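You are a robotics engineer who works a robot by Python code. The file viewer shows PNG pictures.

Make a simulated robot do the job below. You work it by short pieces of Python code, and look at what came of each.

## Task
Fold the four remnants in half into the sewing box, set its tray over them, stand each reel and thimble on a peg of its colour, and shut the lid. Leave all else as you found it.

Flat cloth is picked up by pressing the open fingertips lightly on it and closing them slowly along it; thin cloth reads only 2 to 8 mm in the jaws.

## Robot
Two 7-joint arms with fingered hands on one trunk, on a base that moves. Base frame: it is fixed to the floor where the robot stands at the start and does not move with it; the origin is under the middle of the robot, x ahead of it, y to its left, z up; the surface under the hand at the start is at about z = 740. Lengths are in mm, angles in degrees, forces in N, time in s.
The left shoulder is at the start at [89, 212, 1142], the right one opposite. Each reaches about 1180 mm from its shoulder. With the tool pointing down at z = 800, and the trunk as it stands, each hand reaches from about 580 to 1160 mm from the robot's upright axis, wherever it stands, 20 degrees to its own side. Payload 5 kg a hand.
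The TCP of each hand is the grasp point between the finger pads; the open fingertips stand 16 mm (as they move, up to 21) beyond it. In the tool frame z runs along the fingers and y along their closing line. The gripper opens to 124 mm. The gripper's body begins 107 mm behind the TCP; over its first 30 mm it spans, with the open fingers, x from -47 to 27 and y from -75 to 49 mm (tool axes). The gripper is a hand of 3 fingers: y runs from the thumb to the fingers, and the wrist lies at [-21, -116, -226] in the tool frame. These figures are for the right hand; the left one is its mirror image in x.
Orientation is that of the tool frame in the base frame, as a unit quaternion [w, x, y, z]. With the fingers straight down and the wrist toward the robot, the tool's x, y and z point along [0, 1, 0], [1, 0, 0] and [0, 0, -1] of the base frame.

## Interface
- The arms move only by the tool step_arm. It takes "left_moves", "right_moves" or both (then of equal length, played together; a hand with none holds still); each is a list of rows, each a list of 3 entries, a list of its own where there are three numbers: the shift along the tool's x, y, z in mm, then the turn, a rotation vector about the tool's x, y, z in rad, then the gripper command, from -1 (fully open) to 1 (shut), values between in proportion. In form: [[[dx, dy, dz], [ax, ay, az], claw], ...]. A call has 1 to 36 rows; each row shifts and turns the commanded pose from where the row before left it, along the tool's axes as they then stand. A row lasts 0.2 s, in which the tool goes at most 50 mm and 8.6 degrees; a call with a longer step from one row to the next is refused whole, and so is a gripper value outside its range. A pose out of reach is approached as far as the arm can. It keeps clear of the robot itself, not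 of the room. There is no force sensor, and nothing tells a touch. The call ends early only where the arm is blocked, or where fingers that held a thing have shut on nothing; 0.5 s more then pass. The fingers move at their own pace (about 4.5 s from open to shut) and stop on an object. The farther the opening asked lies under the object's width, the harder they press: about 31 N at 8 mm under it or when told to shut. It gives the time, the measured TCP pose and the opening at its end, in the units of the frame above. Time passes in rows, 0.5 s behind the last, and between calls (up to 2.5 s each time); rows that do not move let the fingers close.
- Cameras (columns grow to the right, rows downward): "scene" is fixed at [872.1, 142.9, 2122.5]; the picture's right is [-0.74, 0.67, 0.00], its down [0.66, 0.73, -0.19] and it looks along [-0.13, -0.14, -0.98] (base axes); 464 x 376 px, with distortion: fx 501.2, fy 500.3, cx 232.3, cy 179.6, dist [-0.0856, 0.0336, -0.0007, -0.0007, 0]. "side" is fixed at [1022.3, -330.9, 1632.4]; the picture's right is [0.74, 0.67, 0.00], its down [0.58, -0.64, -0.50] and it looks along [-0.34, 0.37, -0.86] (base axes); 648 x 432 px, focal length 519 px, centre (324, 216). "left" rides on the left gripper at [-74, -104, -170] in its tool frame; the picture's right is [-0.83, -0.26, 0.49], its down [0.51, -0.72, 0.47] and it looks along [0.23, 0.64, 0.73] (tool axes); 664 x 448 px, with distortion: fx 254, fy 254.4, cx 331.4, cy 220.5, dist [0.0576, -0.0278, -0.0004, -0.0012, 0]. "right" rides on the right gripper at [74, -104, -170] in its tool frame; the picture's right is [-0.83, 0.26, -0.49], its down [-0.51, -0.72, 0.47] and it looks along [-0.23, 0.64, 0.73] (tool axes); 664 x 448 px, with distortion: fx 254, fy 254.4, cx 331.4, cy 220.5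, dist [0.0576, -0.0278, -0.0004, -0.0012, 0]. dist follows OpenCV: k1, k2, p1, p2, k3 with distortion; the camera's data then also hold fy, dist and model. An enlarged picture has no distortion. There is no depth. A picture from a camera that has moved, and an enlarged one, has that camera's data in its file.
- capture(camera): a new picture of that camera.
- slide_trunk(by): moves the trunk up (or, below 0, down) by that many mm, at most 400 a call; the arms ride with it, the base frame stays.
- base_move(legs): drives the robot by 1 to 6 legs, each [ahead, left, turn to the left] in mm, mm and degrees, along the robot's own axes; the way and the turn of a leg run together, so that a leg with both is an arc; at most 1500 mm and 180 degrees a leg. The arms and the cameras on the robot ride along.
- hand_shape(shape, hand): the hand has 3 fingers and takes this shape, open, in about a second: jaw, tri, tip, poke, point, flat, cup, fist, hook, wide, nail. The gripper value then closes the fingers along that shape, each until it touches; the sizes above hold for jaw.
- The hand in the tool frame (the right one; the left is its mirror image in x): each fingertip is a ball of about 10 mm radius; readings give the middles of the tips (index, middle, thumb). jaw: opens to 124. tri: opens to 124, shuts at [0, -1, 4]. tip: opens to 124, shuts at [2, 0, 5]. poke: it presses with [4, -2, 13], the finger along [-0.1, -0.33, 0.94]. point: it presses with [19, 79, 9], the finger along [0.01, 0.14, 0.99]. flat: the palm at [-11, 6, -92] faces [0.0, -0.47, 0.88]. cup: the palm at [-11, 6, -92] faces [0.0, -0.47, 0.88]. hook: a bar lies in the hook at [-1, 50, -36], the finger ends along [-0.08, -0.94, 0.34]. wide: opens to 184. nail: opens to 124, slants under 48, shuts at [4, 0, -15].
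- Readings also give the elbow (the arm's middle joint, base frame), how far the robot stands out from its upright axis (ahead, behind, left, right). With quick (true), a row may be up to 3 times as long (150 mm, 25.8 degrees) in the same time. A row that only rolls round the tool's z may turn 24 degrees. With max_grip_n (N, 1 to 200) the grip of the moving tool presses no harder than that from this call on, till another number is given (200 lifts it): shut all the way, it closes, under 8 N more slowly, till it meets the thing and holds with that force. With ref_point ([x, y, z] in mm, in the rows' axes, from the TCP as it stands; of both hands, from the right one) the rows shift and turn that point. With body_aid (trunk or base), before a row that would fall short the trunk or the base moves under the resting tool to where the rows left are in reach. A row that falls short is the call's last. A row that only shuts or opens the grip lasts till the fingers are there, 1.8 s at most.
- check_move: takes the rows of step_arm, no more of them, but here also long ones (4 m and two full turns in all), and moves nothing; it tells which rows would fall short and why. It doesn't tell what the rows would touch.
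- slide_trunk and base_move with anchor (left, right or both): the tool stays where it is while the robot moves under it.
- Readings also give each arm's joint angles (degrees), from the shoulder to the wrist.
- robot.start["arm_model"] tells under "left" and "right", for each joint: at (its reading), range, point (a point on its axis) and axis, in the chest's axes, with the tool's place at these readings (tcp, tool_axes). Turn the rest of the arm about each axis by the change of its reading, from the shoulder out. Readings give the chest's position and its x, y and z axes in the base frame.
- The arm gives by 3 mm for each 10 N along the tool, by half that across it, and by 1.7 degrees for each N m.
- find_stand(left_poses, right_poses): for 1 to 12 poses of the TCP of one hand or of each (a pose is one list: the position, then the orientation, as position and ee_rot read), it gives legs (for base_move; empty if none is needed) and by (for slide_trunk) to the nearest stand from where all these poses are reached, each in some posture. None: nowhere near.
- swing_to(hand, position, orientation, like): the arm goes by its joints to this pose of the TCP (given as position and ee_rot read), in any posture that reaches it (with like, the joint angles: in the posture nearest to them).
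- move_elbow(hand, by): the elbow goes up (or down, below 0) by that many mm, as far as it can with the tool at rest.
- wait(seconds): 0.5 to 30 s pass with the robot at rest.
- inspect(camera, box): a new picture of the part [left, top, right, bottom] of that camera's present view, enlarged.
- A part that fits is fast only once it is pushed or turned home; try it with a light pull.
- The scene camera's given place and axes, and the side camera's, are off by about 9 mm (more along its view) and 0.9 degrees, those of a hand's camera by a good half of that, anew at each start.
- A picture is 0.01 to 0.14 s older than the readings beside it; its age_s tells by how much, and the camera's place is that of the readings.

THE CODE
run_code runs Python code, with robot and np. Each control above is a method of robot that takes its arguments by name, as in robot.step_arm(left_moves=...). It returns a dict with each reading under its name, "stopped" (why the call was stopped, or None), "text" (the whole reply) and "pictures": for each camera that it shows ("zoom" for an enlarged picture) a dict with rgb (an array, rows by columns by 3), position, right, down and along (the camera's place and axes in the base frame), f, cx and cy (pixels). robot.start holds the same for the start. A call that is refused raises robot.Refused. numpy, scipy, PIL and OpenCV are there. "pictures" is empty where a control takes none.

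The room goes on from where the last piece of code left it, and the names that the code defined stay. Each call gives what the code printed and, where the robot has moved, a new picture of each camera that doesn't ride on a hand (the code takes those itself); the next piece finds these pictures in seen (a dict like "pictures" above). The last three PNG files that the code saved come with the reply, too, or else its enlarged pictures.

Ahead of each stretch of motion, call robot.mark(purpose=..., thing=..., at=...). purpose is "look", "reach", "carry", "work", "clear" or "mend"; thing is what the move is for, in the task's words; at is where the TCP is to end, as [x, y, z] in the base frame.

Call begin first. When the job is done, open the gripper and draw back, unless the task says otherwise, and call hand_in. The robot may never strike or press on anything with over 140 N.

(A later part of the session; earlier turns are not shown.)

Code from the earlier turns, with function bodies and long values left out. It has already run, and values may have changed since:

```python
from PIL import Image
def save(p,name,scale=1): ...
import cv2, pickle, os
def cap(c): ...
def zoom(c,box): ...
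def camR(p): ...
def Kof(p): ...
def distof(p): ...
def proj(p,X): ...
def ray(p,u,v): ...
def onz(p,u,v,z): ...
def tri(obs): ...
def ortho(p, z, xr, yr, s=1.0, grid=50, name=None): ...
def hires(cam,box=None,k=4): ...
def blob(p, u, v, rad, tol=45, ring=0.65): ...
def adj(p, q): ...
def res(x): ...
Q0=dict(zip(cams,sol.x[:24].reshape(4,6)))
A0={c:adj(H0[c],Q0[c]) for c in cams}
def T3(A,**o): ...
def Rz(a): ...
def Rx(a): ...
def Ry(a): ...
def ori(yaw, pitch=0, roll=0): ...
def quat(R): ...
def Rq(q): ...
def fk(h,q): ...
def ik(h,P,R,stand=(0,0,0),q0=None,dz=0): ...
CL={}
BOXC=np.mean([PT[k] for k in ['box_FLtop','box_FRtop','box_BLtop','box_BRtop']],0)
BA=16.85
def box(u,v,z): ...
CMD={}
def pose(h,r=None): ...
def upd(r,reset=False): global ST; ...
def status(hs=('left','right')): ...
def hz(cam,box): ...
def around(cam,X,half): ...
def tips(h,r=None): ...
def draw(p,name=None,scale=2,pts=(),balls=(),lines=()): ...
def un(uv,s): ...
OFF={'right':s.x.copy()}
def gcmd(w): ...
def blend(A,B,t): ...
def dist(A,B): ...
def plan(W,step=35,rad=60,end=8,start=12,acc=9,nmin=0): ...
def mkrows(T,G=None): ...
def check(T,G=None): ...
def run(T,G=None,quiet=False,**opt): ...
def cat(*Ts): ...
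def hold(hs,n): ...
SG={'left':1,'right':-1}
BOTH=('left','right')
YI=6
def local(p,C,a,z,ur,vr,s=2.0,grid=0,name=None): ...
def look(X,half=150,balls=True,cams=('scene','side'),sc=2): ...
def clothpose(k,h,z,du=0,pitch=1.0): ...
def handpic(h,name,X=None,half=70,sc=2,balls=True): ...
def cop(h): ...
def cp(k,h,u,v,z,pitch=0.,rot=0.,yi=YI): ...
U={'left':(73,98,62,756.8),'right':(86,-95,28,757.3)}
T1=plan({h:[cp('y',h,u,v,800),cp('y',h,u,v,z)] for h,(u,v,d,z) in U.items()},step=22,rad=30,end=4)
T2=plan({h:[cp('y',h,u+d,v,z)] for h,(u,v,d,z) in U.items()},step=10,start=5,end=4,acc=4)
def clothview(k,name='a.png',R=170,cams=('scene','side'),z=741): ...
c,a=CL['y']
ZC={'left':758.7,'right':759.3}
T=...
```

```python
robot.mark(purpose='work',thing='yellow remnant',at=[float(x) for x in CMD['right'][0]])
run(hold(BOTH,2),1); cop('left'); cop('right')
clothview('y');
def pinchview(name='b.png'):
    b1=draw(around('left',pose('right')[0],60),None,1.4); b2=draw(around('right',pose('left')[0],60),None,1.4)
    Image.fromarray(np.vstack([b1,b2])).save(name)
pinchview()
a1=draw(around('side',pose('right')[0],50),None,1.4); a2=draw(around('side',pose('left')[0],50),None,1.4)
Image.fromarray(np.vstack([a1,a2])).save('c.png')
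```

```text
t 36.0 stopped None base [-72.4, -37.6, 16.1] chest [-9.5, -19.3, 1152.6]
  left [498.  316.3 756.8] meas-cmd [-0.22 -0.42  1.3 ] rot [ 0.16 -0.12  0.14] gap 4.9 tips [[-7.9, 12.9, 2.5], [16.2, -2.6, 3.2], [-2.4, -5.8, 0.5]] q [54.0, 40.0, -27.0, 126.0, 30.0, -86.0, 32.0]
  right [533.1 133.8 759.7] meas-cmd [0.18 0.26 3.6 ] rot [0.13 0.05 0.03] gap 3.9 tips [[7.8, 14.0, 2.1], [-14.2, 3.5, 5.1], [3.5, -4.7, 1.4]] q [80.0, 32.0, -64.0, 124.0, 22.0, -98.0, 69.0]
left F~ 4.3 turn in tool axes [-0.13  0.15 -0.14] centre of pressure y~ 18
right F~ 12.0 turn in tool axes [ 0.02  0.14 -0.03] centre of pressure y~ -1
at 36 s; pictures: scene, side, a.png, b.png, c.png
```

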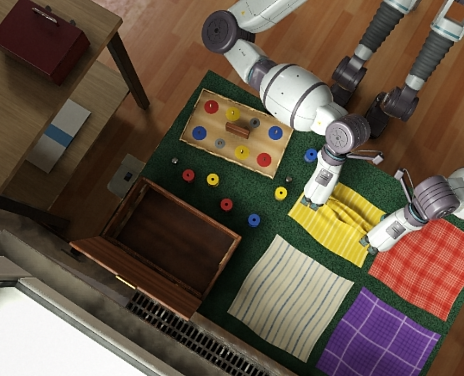

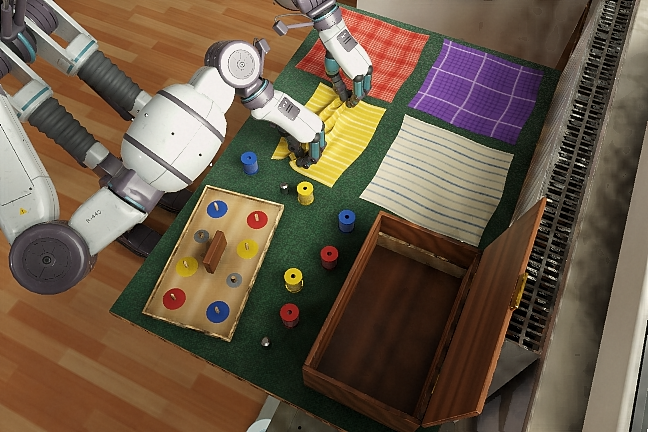

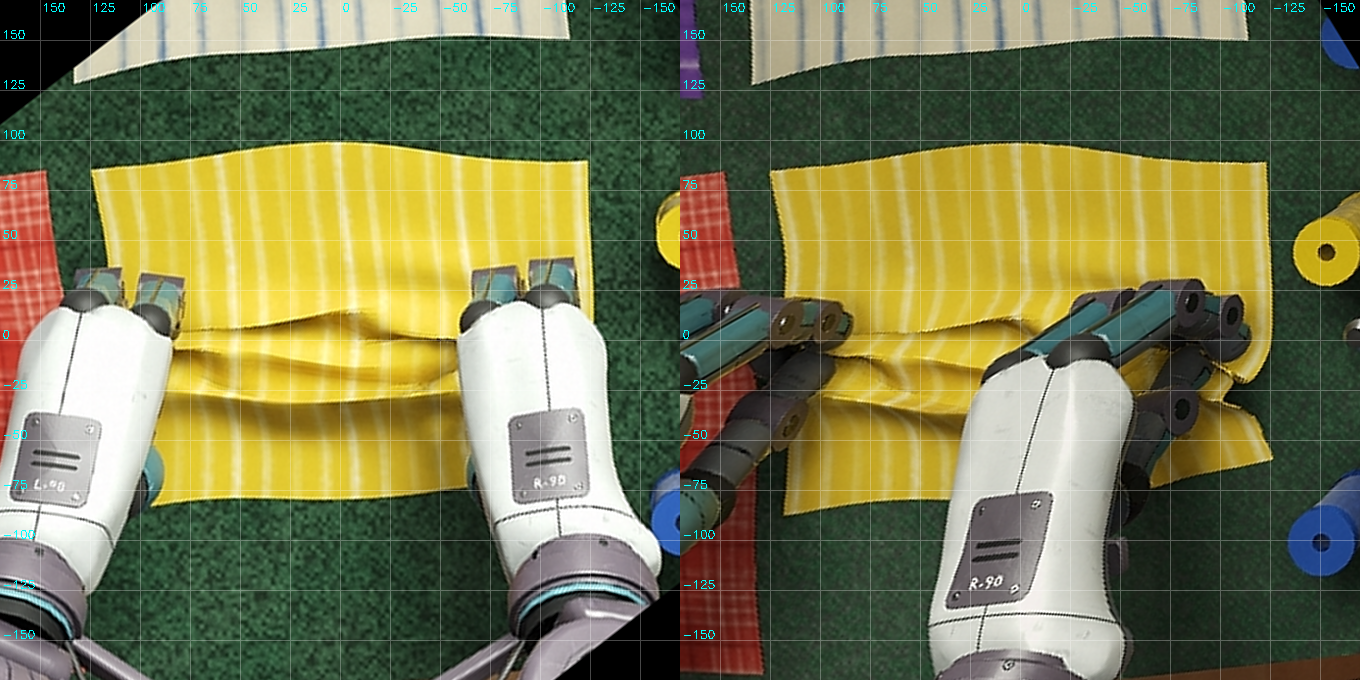

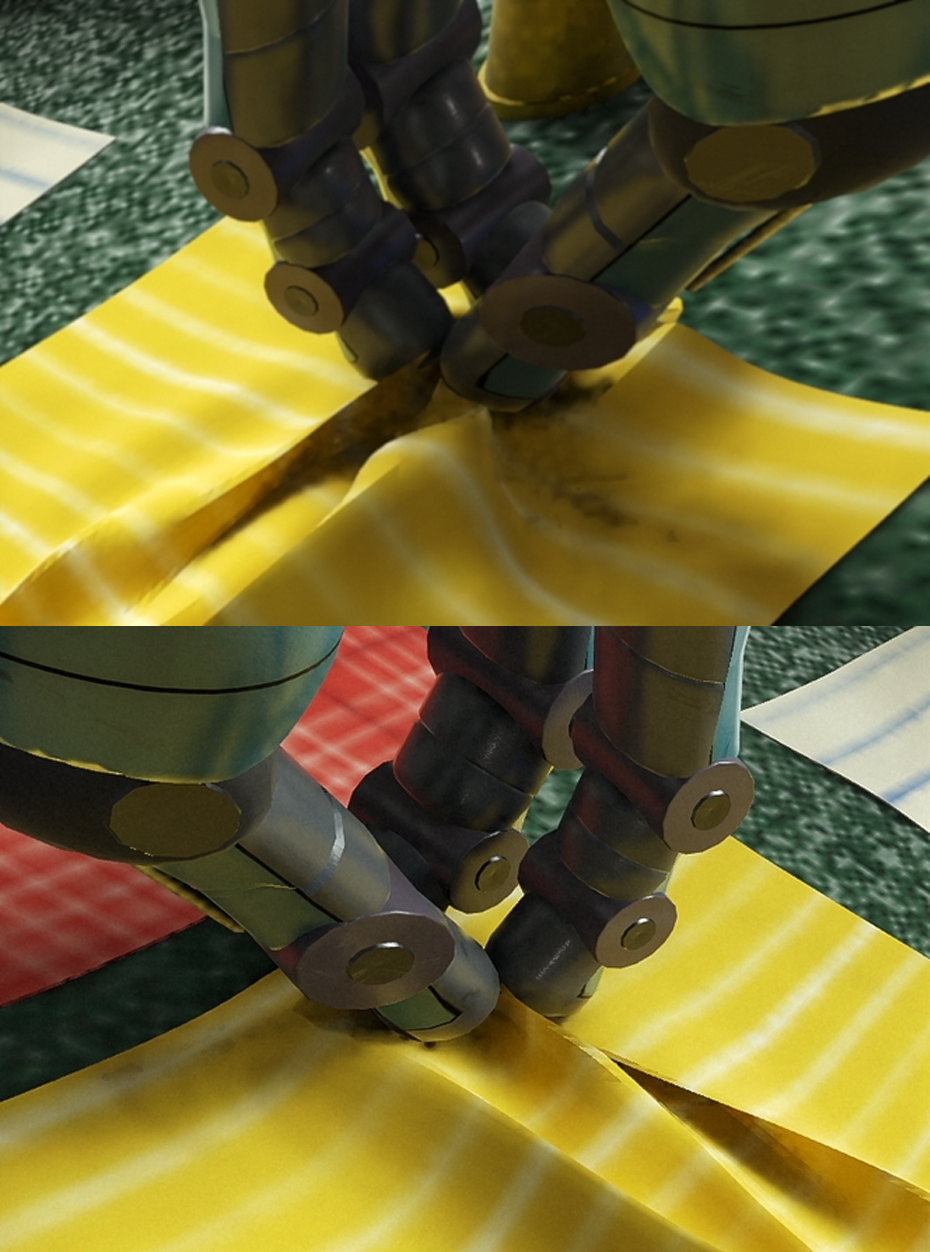

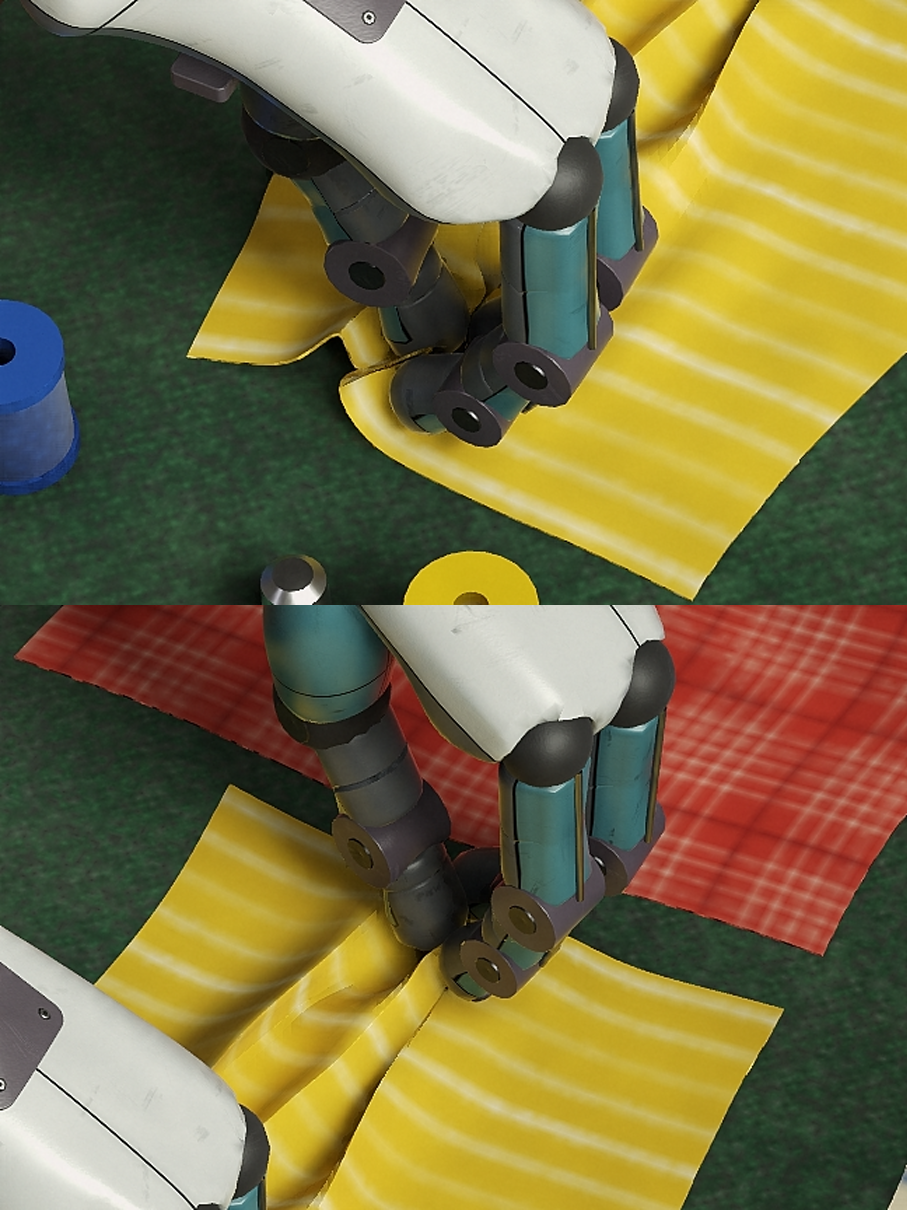

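```python
W={h:[cp('y',h,0,SG[h]*95,905,0.2)] for h in BOTH}
robot.mark(purpose='work',thing='yellow remnant',at=[float(x) for x in W['right'][-1][0]])
run(plan(W,step=14,start=3,acc=1.5),1)
def hangview(X):
    draw(around('side',X,150),'a.png',2); draw(around('scene',X,150),'b.png',2.4)
    Image.fromarray(np.vstack([draw(adj(cap(h),Q0[h]),None,1.5) for h in BOTH])).save('c.png')
hangview(CL['y'][0]+[0,0,100])
```

```text
t 40.8 stopped None base [-72.4, -37.6, 16.1] chest [-8.9, -18.7, 1152.5]
  left [497.7 316.2 904.8] meas-cmd [-0.52 -0.52 -0.2 ] rot [ 0.24 -0.03  0.14] gap 4.7 tips [[-8.3, 12.5, 2.8], [16.3, -2.5, 3.6], [-2.4, -5.8, 0.5]] q [69.0, 39.0, -24.0, 130.0, 41.0, -103.0, 35.0]
  right [531.3 133.5 906.2] meas-cmd [-1.62 -0.04  1.2 ] rot [0.1  0.22 0.03] gap 1.8 tips [[9.0, 14.7, 2.2], [-15.2, 0.4, 4.3], [3.7, -2.9, 1.4]] q [97.0, 32.0, -63.0, 128.0, 40.0, -107.0, 75.0]
at 42 s; pictures: scene, side, a.png, b.png, c.png
```

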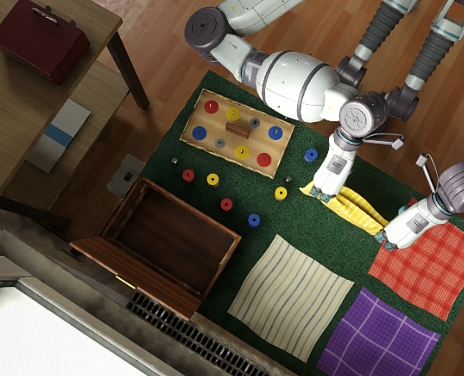

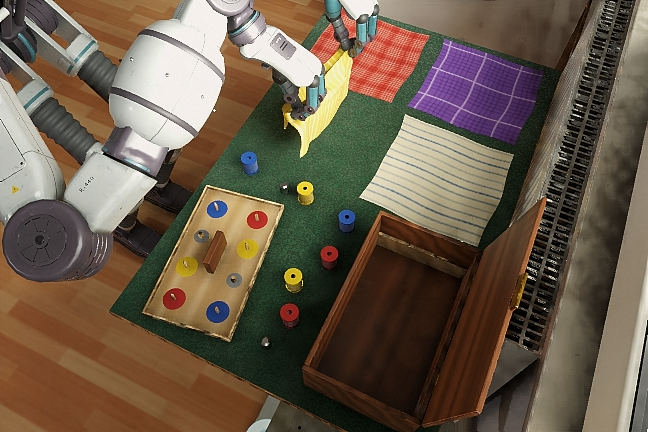

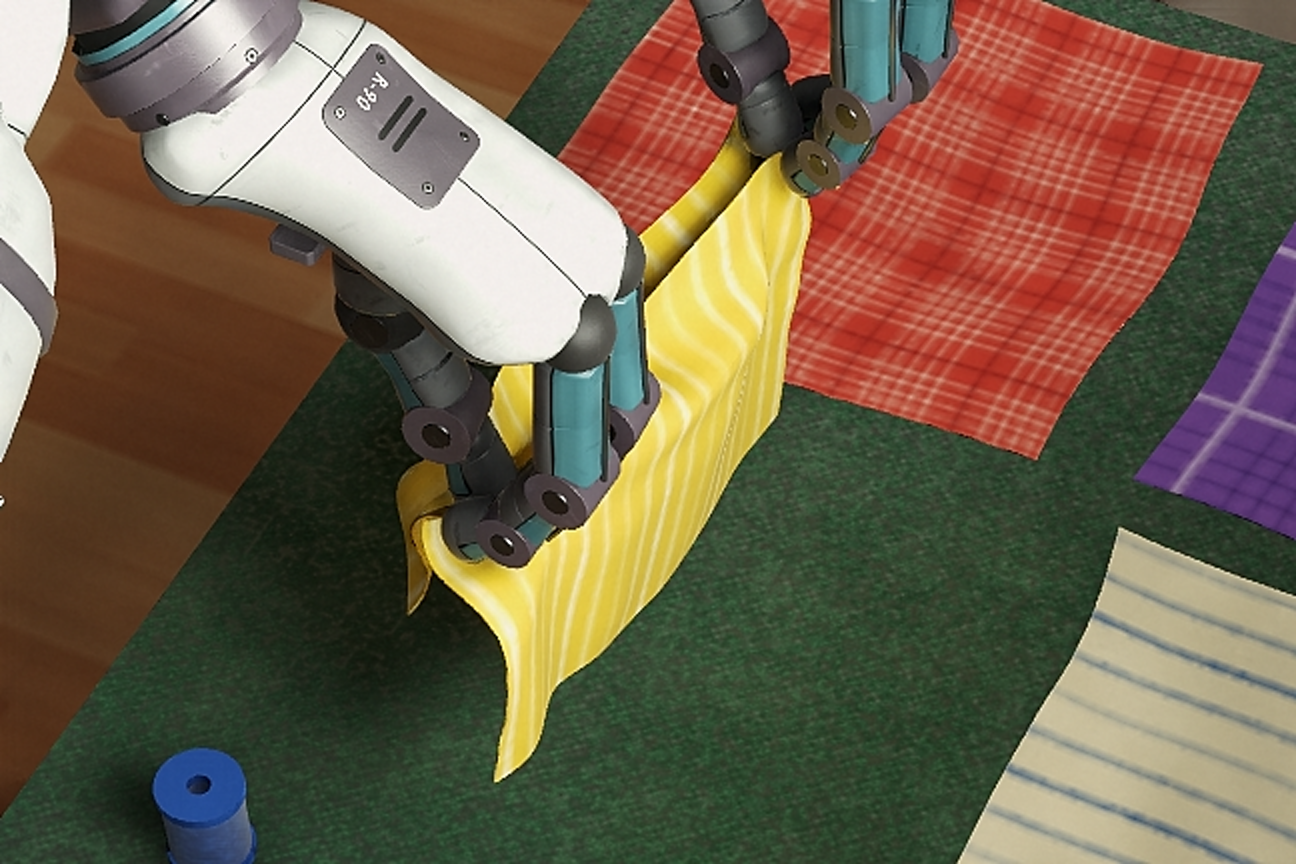

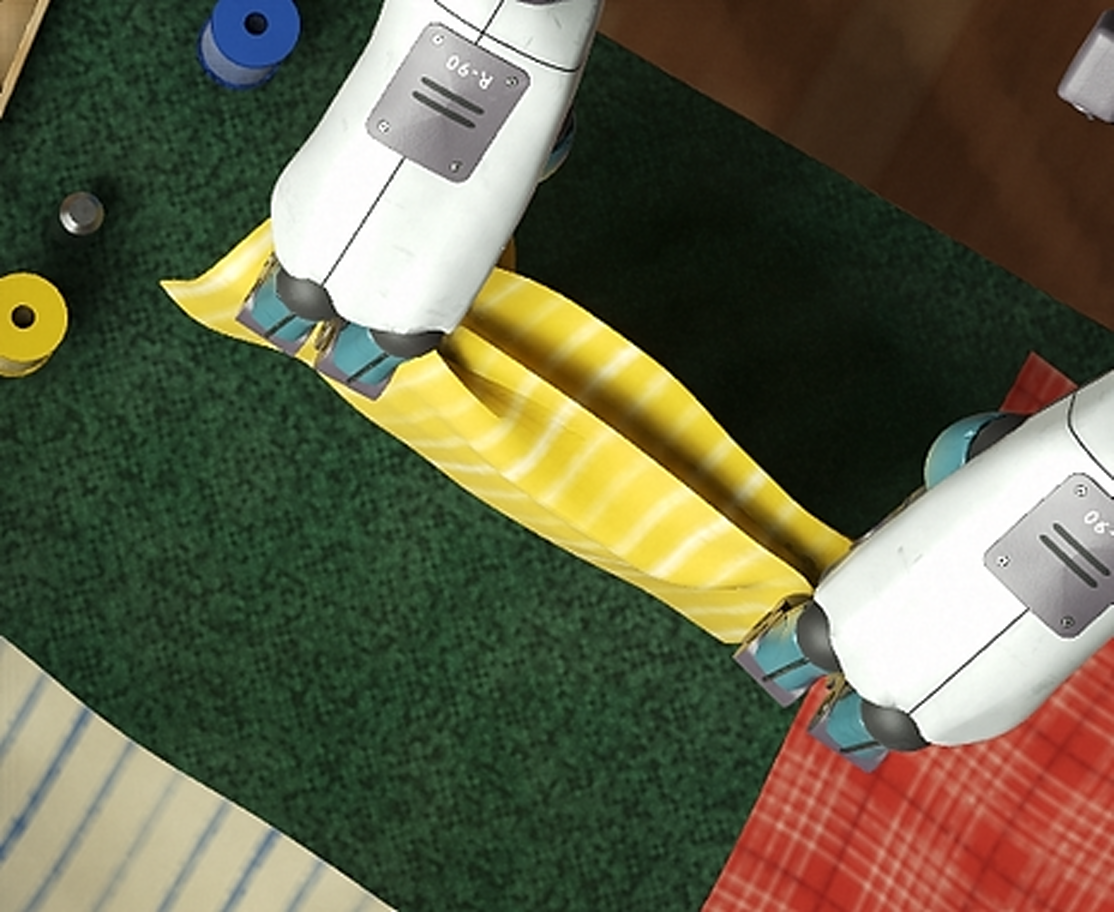

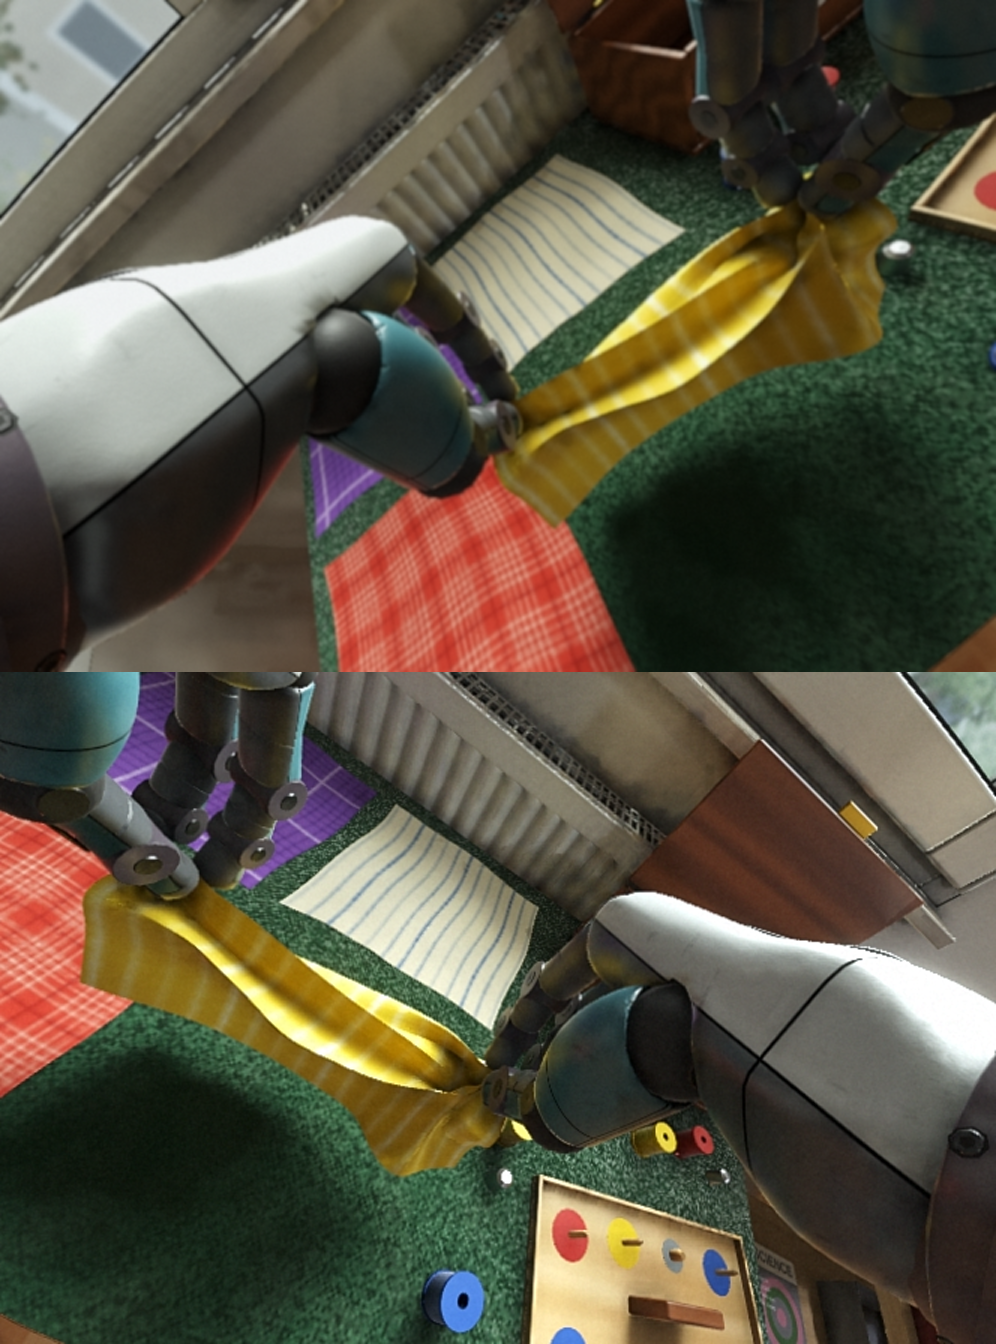

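```python
X=CL['y'][0]+[0,0,100]
pd=around('side',X,150); ps=around('scene',X,150); pl=adj(cap('left'),Q0['left']); pr=adj(cap('right'),Q0['right'])
c,a=CL['y']
def rep(n,obs):
    X,e=tri(obs); print(n,Rz(a).T@(X-[c[0],c[1],0]),e)
rep('near right',[(pd,*un((411,613),2)),(pl,*un((882,345),1.5))])
rep('far right',[(pd,*un((497,781),2)),(ps,*un((161,283),2.4))])
rep('far left',[(pd,*un((778,415),2)),(ps,*un((735,643),2.4))])
rep('near left',[(pr,*un((82,985-672),1.5)),(pl,*un((557,525),1.5))])
draw(around('left',X+Rz(a)@[0,-50,20],110),'a.png',2); draw(around('right',X+Rz(a)@[0,50,20],110),'b.png',2);
```

```text
near right [-45.03 -90.93 810.79] [2.41 2.41]
far right [  28.41 -142.11  822.59] [0.82 0.82]
far left [ -4.55  98.71 760.99] [0.68 0.68]
near left [-45.12 113.75 828.1 ] [0.13 0.13]
at 42 s; pictures: a.png, b.png
```

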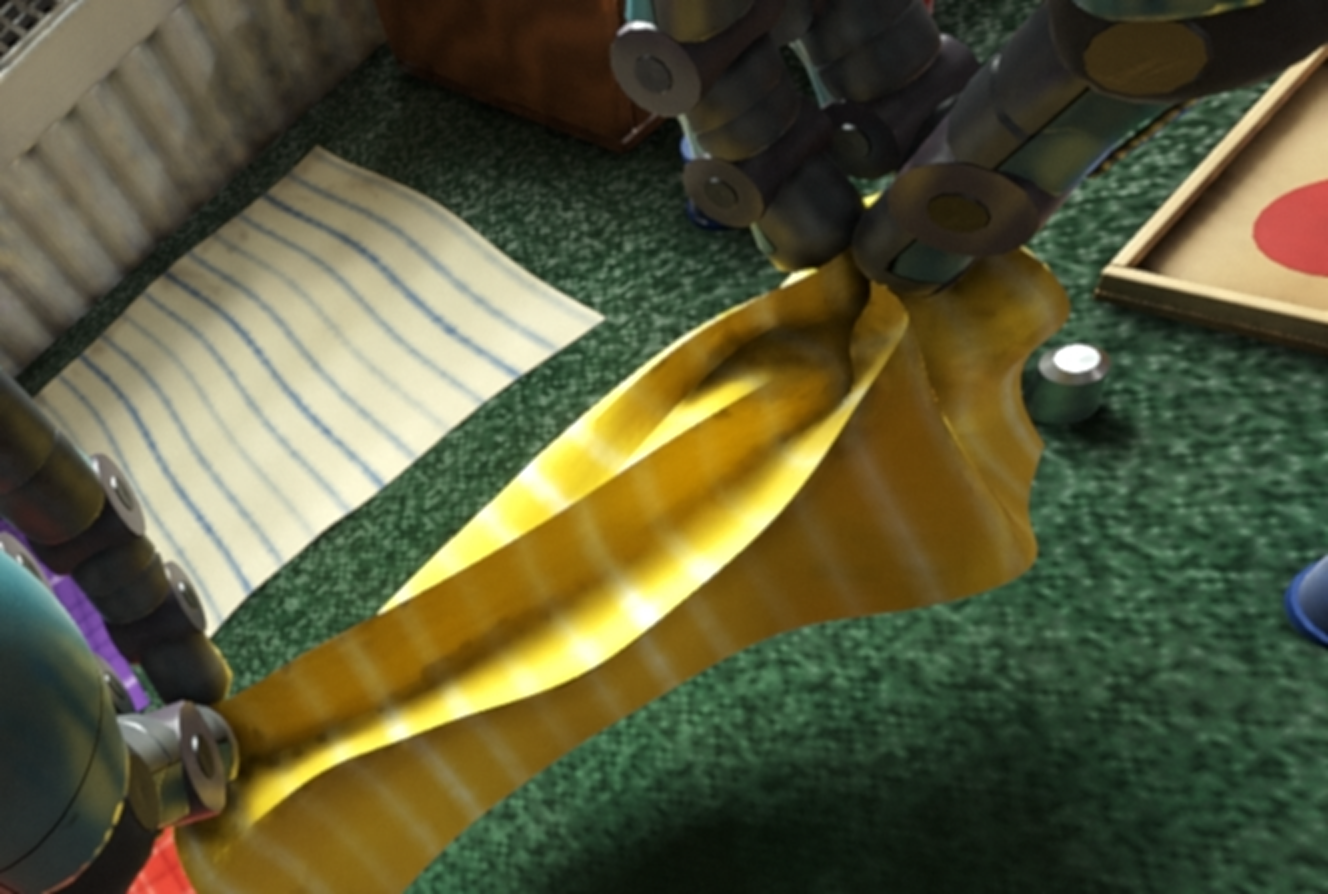

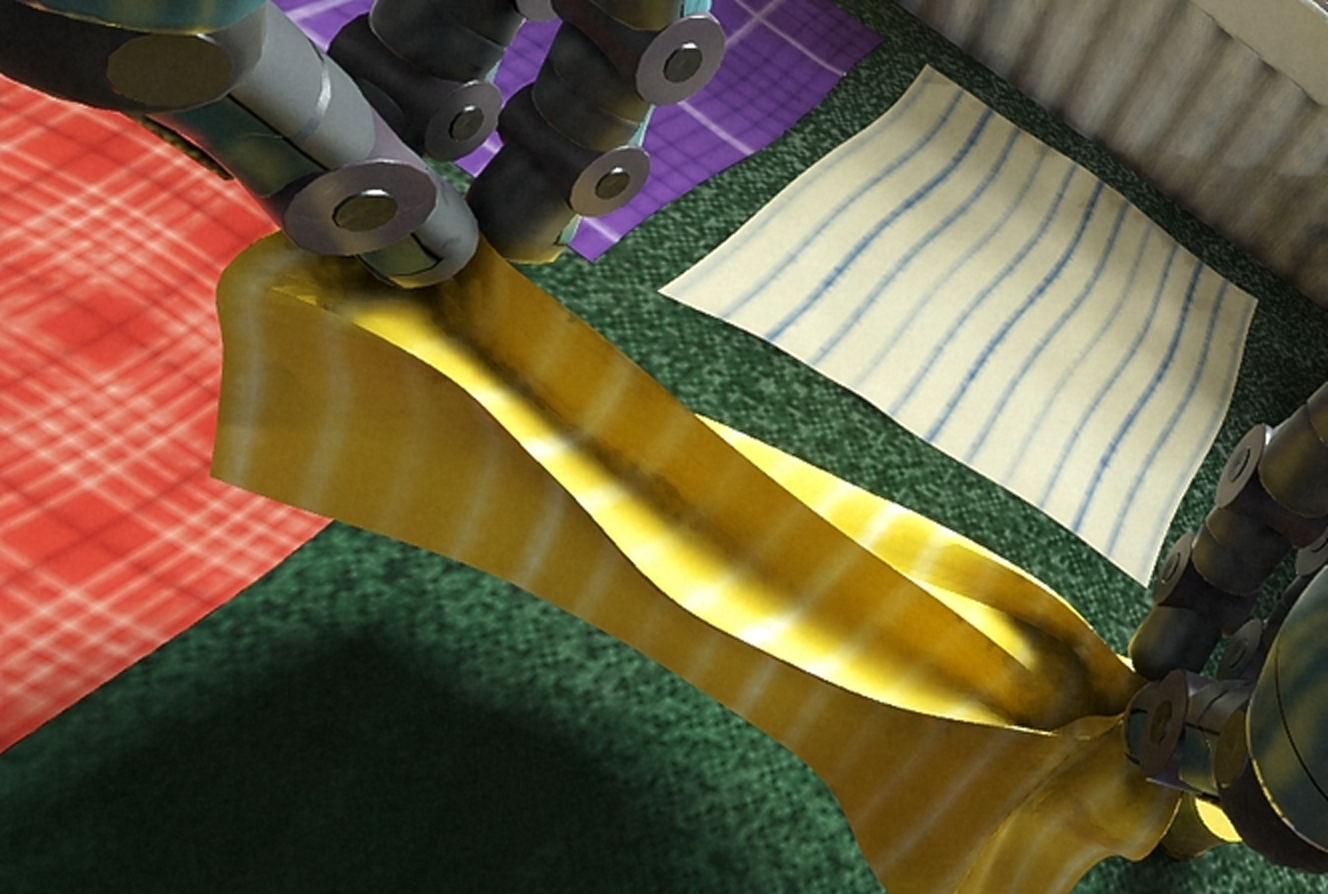

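```python
ims=[local(p,BOXC,BA,852,(-110,110),(-170,170),2.6,grid=10) for p in (A0['scene'],A0['side'],A0['right'])]
def rulers(p,z,name,ur=(-110,110),vr=(-170,170),s=4,C=None,a=None,marks=()):
    im=local(p,BOXC if C is None else C,BA if a is None else a,z,ur,vr,s); im=np.clip((im/255.)**0.7*255,0,255).astype(np.uint8)
    for (u0,u1,v0,v1) in marks:
        pts=np.array([[(vr[1]-v)*s,(ur[1]-u)*s] for u,v in [(u0,v0),(u0,v1),(u1,v1),(u1,v0)]])
        cv2.polylines(im,[np.round(pts*16).astype(np.int32)],True,(0,255,255),1,cv2.LINE_AA,4)
    if name: Image.fromarray(im).save(name)
    return im
mk=[(-85,85,-144,144),(-93,93,-152,152)]
rulers(A0['scene'],852,'a.png',marks=mk); rulers(A0['side'],852,'b.png',marks=mk); rulers(A0['right'],852,'c.png',marks=mk);
```

```text
at 42 s; pictures: a.png, b.png, c.png
```

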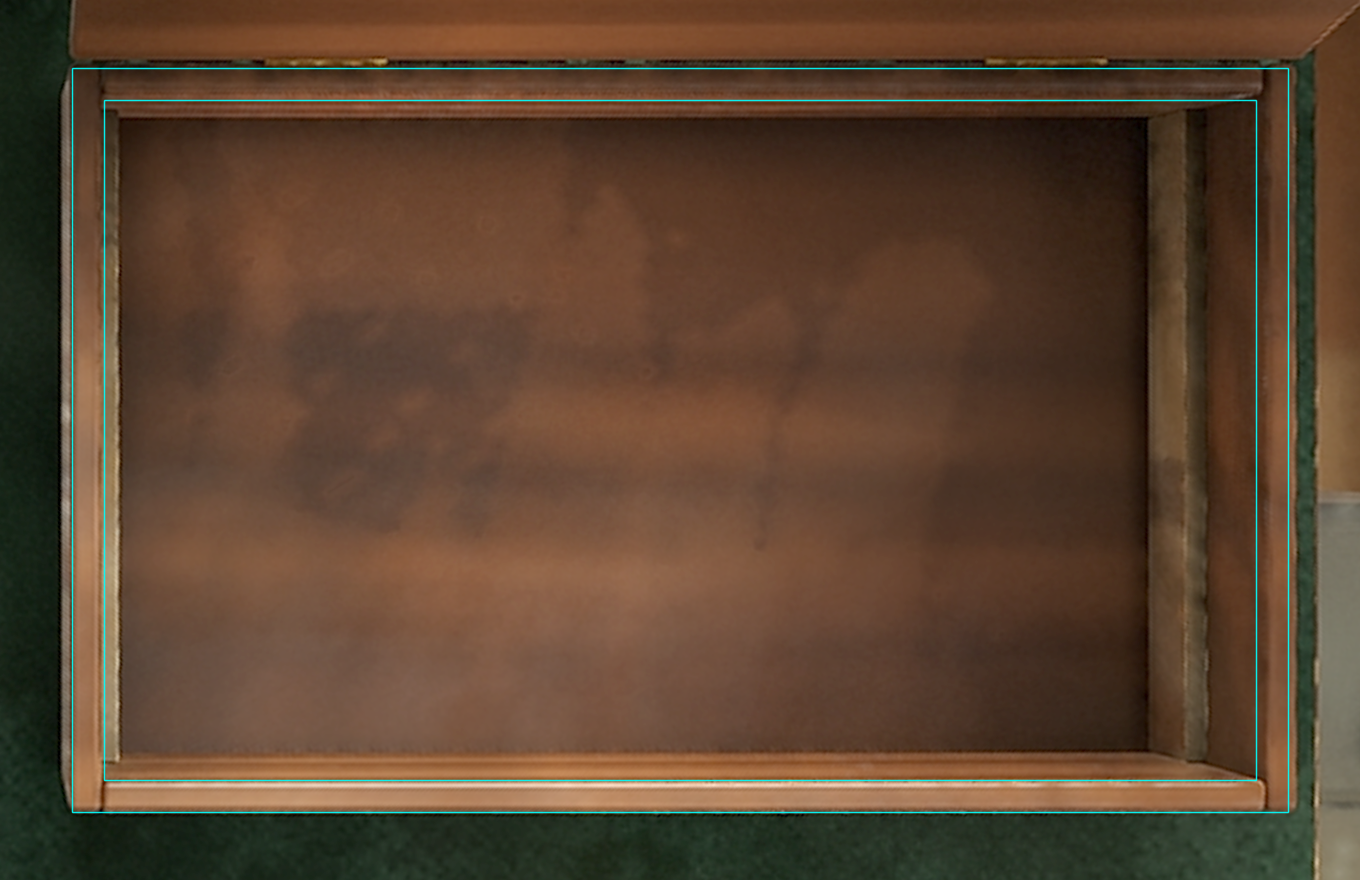

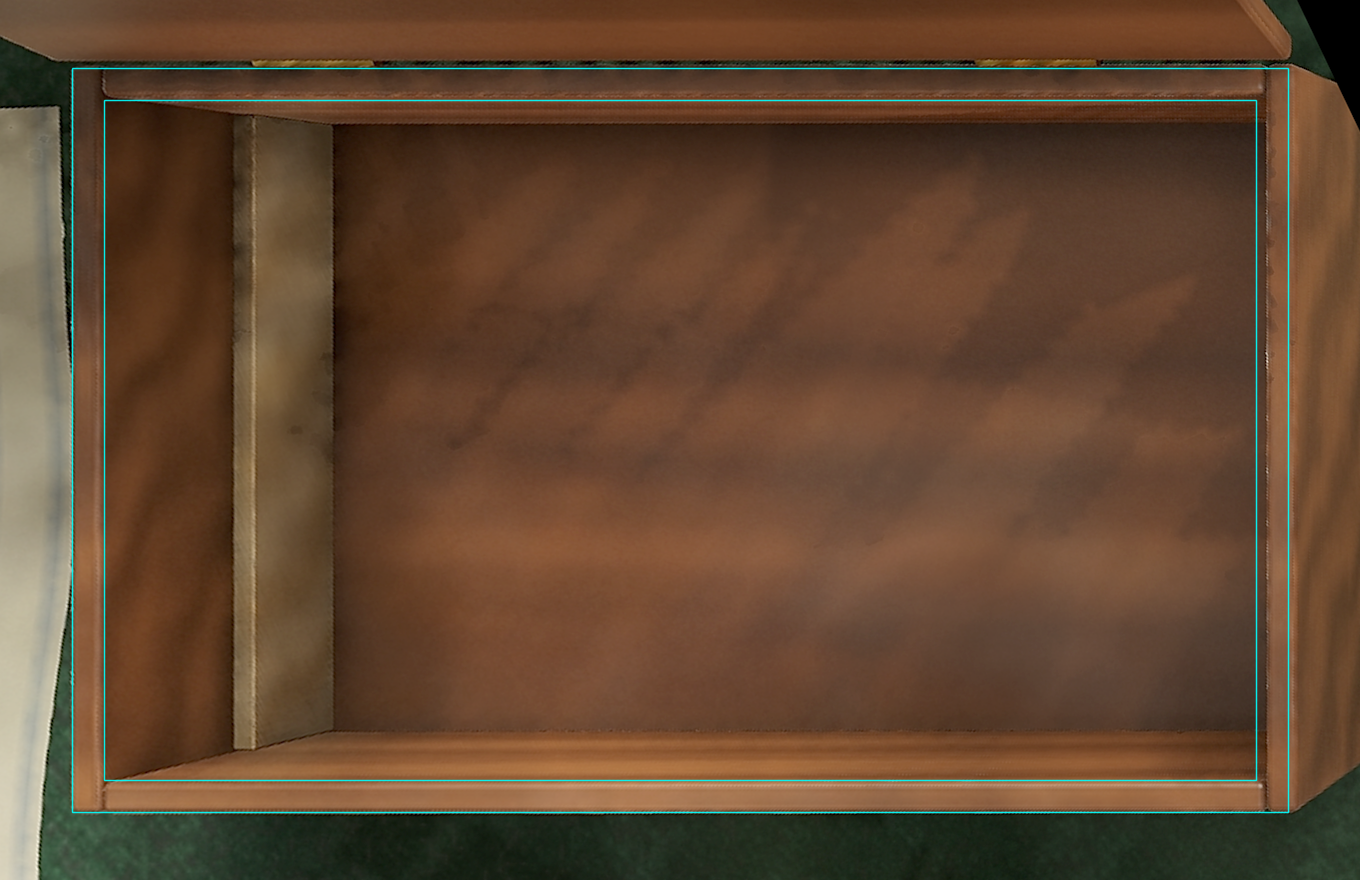

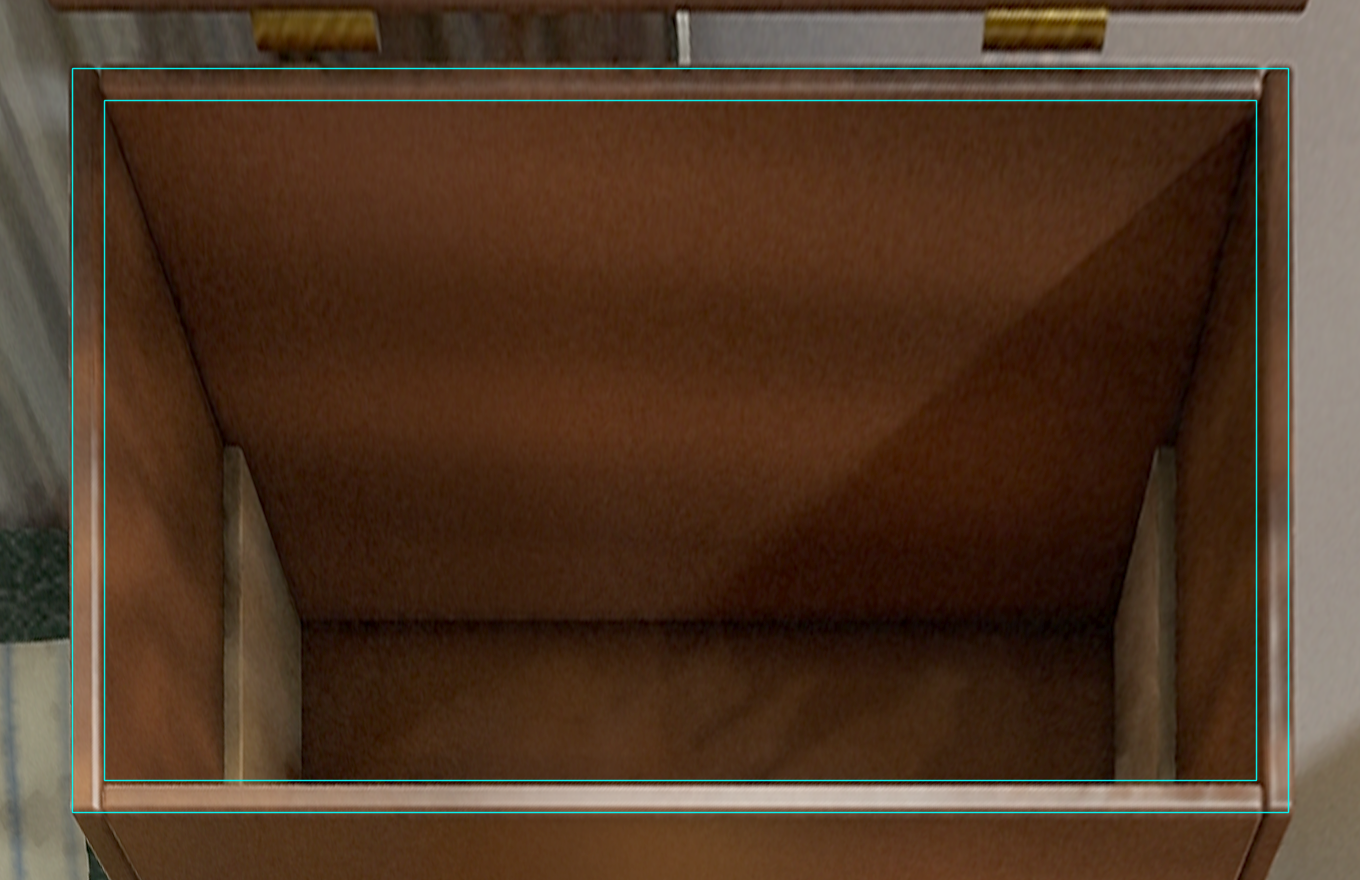

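```python
BOXC=BOXC+Rz(BA)@[0,-0.8,0]
def bp(h,u,z,pitch=0.,hv=95,dv=0,yi=YI):
    p=box(u,SG[h]*hv+dv,z); o=OFF[h].copy(); o[2]=0
    return p-o,ori(BA-SG[h]*yi,pitch)
W={h:[bp(h,-215,935,4,dv=170),bp(h,-160,935,6),bp(h,-45,912,8)] for h in BOTH}
T=plan(W,step=24,rad=[100,60],start=5,acc=3,end=6)
check(T)
robot.mark(purpose='carry',thing='yellow remnant',at=[float(x) for x in T['right'][-1][0]])
run(T,1)
hangview(box(-50,0,880))
```

```text
29 rows: every row is in reach
left fingertips at the last pose, as now bent (base frame): [[848.0, 37.0, 911.0], [828.0, 59.0, 909.0], [828.0, 40.0, 911.0]]
right fingertips at the last pose, as now bent (base frame): [[898.0, -120.0, 912.0], [894.0, -148.0, 908.0], [883.0, -132.0, 911.0]]
t 48.3 stopped None base [-72.4, -37.6, 16.1] chest [-8.6, -18.7, 1152.1]
  left [833.8  42.9 912.4] meas-cmd [-0.64 -1.38  0.4 ] rot [-0.1   0.01 -0.2 ] gap 4.7 tips [[-8.3, 12.5, 2.8], [16.3, -2.5, 3.6], [-2.4, -5.8, 0.5]] q [101.0, 5.0, -60.0, 80.0, 25.0, -84.0, 53.0]
  right [ 887.6 -134.3  912.5] meas-cmd [-1.02 -0.2   0.5 ] rot [ 0.12  0.   -0.03] gap 1.8 tips [[9.0, 14.7, 2.2], [-15.2, 0.4, 4.3], [3.7, -2.9, 1.4]] q [96.0, 54.0, -52.0, 91.0, 56.0, -63.0, 25.0]
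at 48 s; pictures: scene, side, a.png, b.png, c.png
```

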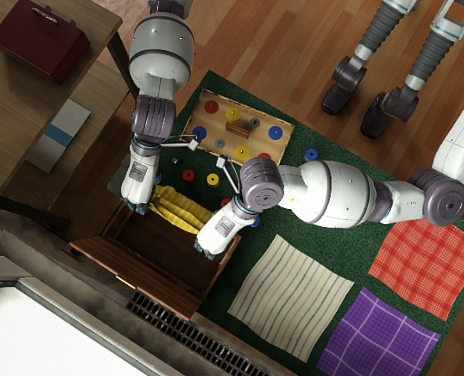

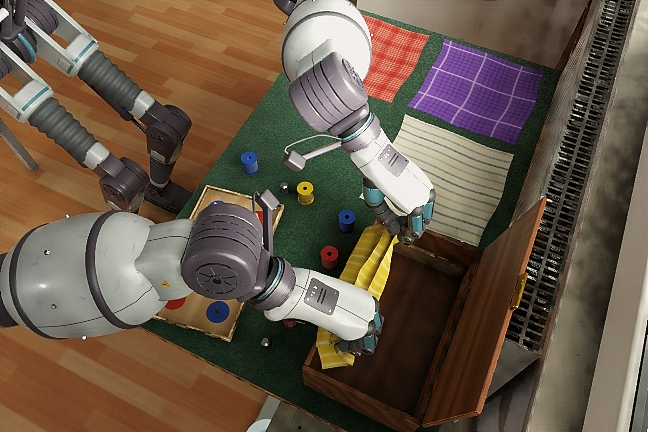

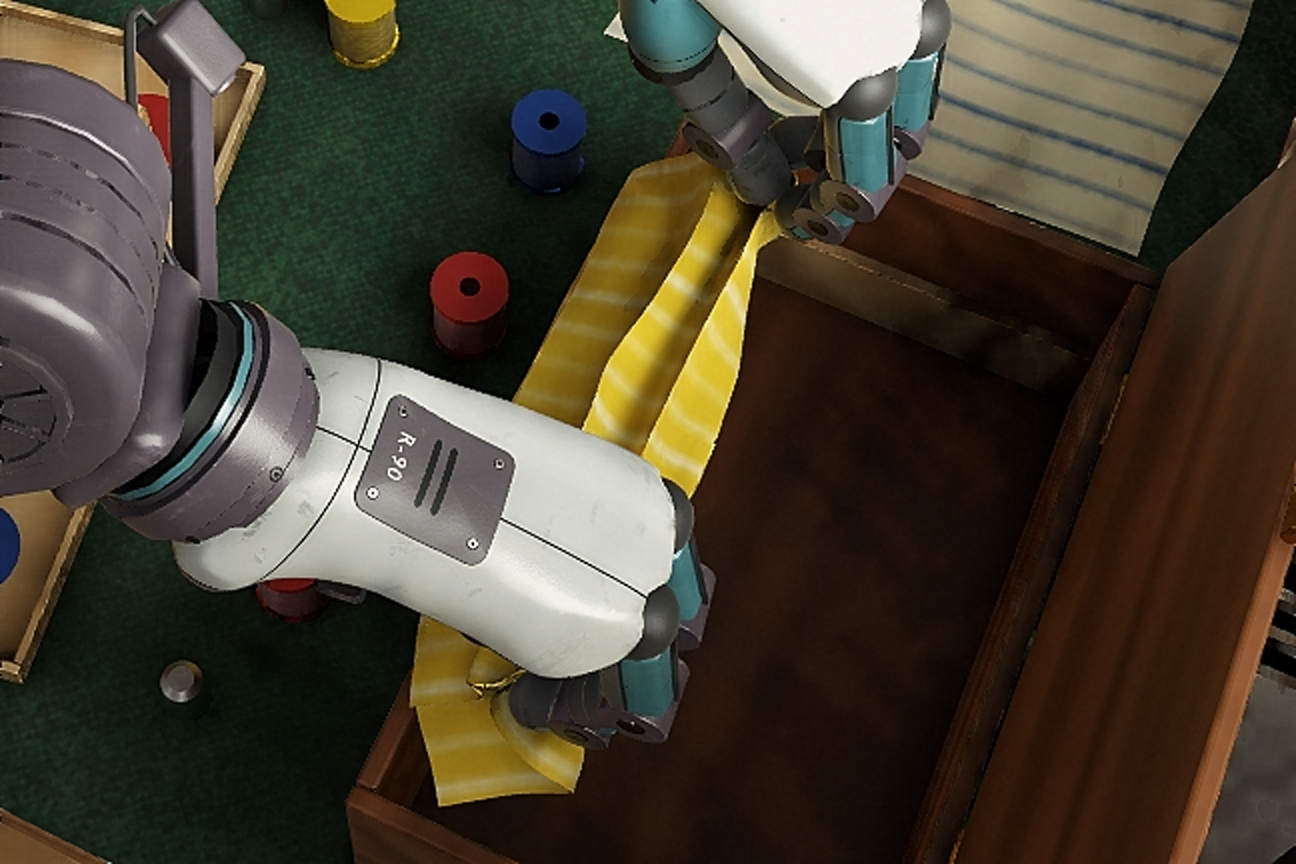

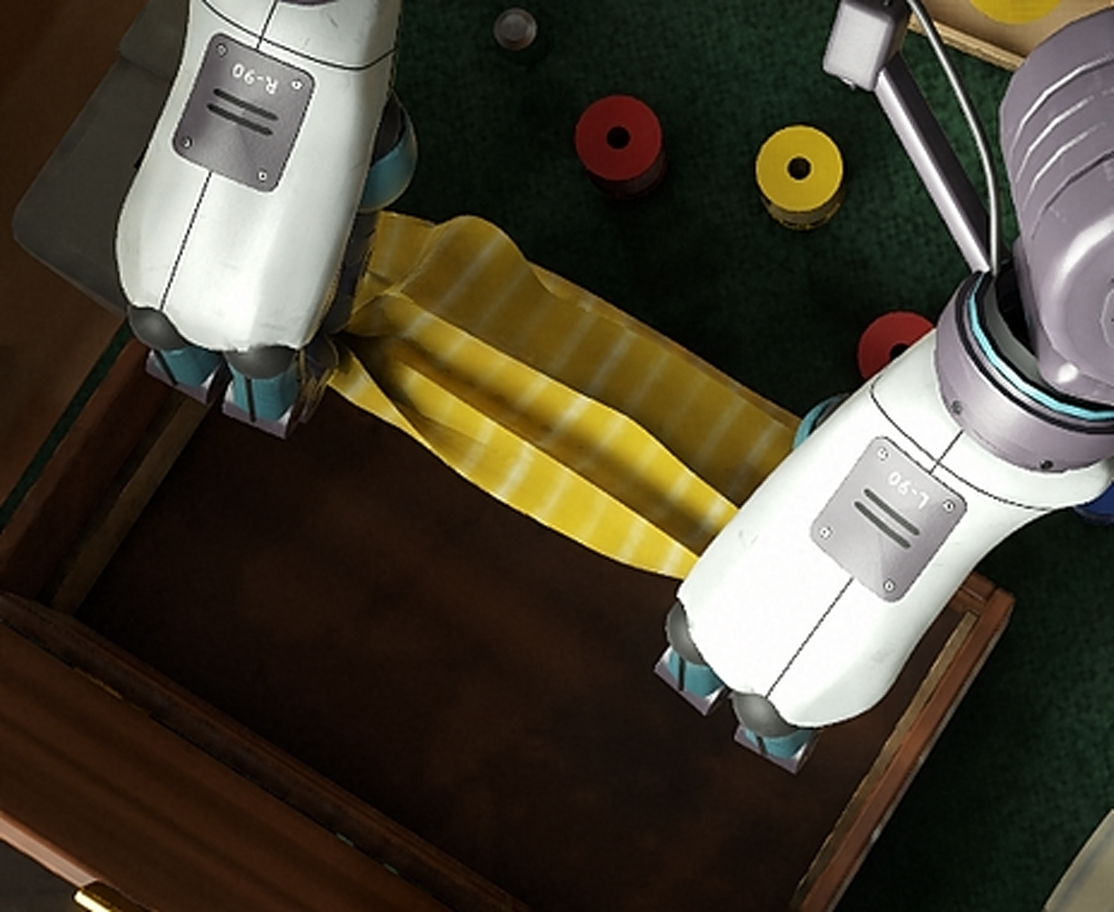

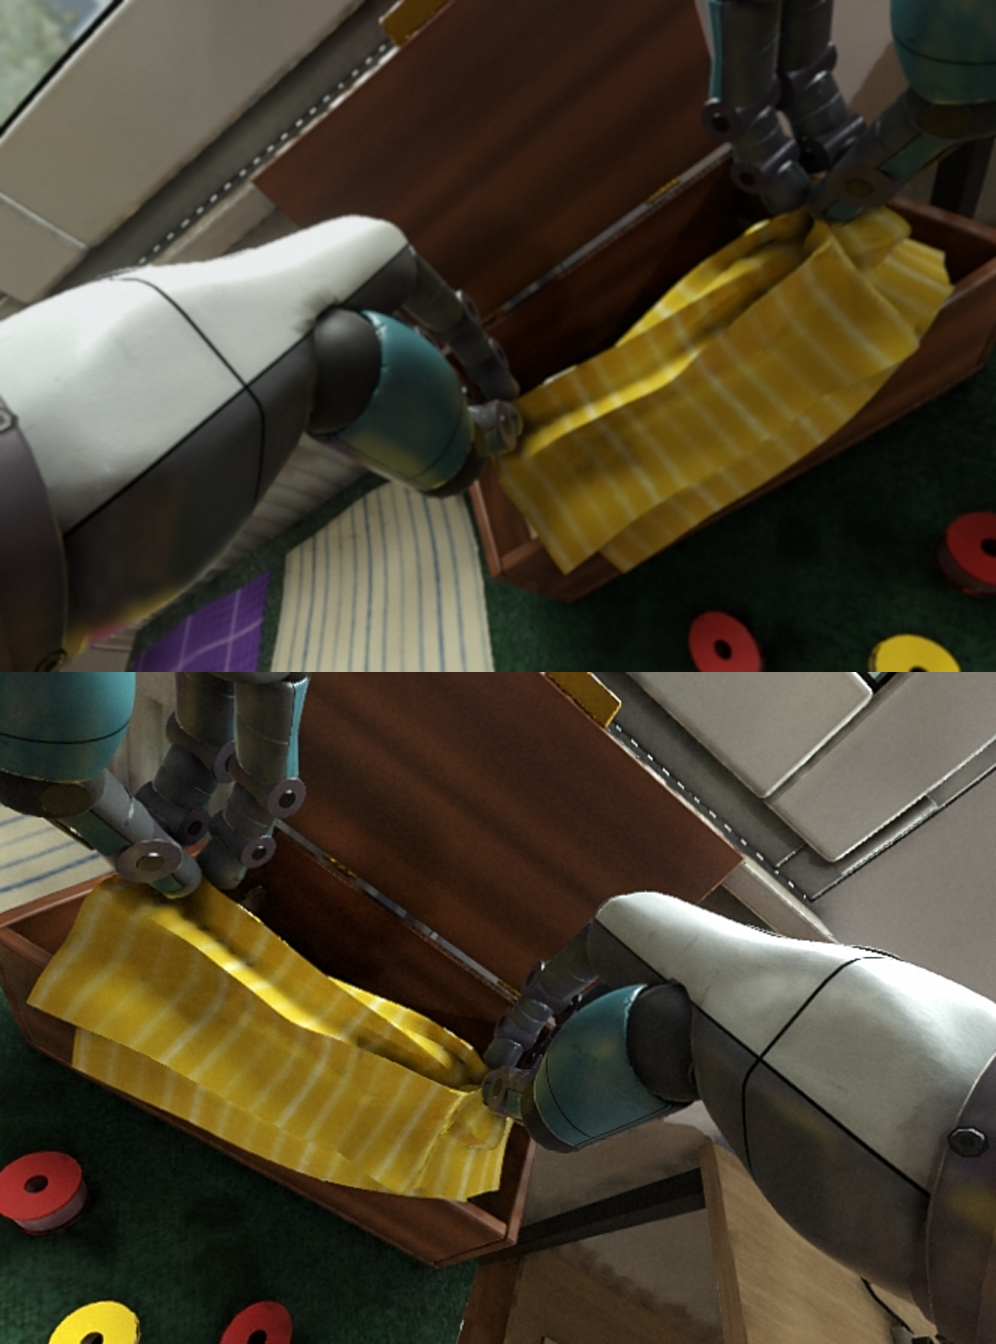

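```python
SCR=np.array([[-23.49,-23.32,-157.73],[1.18,-24.09,-156.97],[0.83,0.61,-139.01],[-23.43,1.92,-140.99]])
def screws(h,off=None):
    P,R=pose(h); S=SCR*[-SG[h],1,1]; return P+(OFF[h] if off is None else off)+S@R.T
def screwview(hs=BOTH,name='a.png'):
    V={}; rows=[]
    for h in hs:
        row=[]
        for cam in ('scene','side'):
            X=screws(h); p=around(cam,X.mean(0),30); V[h,cam]=p
            im=draw(p,None,1.5,pts=X); uv=(proj(p,X.mean(0))*1.5).astype(int); uv=np.clip(uv,220,[im.shape[1]-220,im.shape[0]-220])
            V[h,cam,'o']=uv-220; row.append(im[uv[1]-220:uv[1]+220,uv[0]-220:uv[0]+220])
        rows.append(np.hstack(row))
    Image.fromarray(np.vstack(rows)).save(name); return V
V=screwview()
```

```text
at 48 s; pictures: a.png
```

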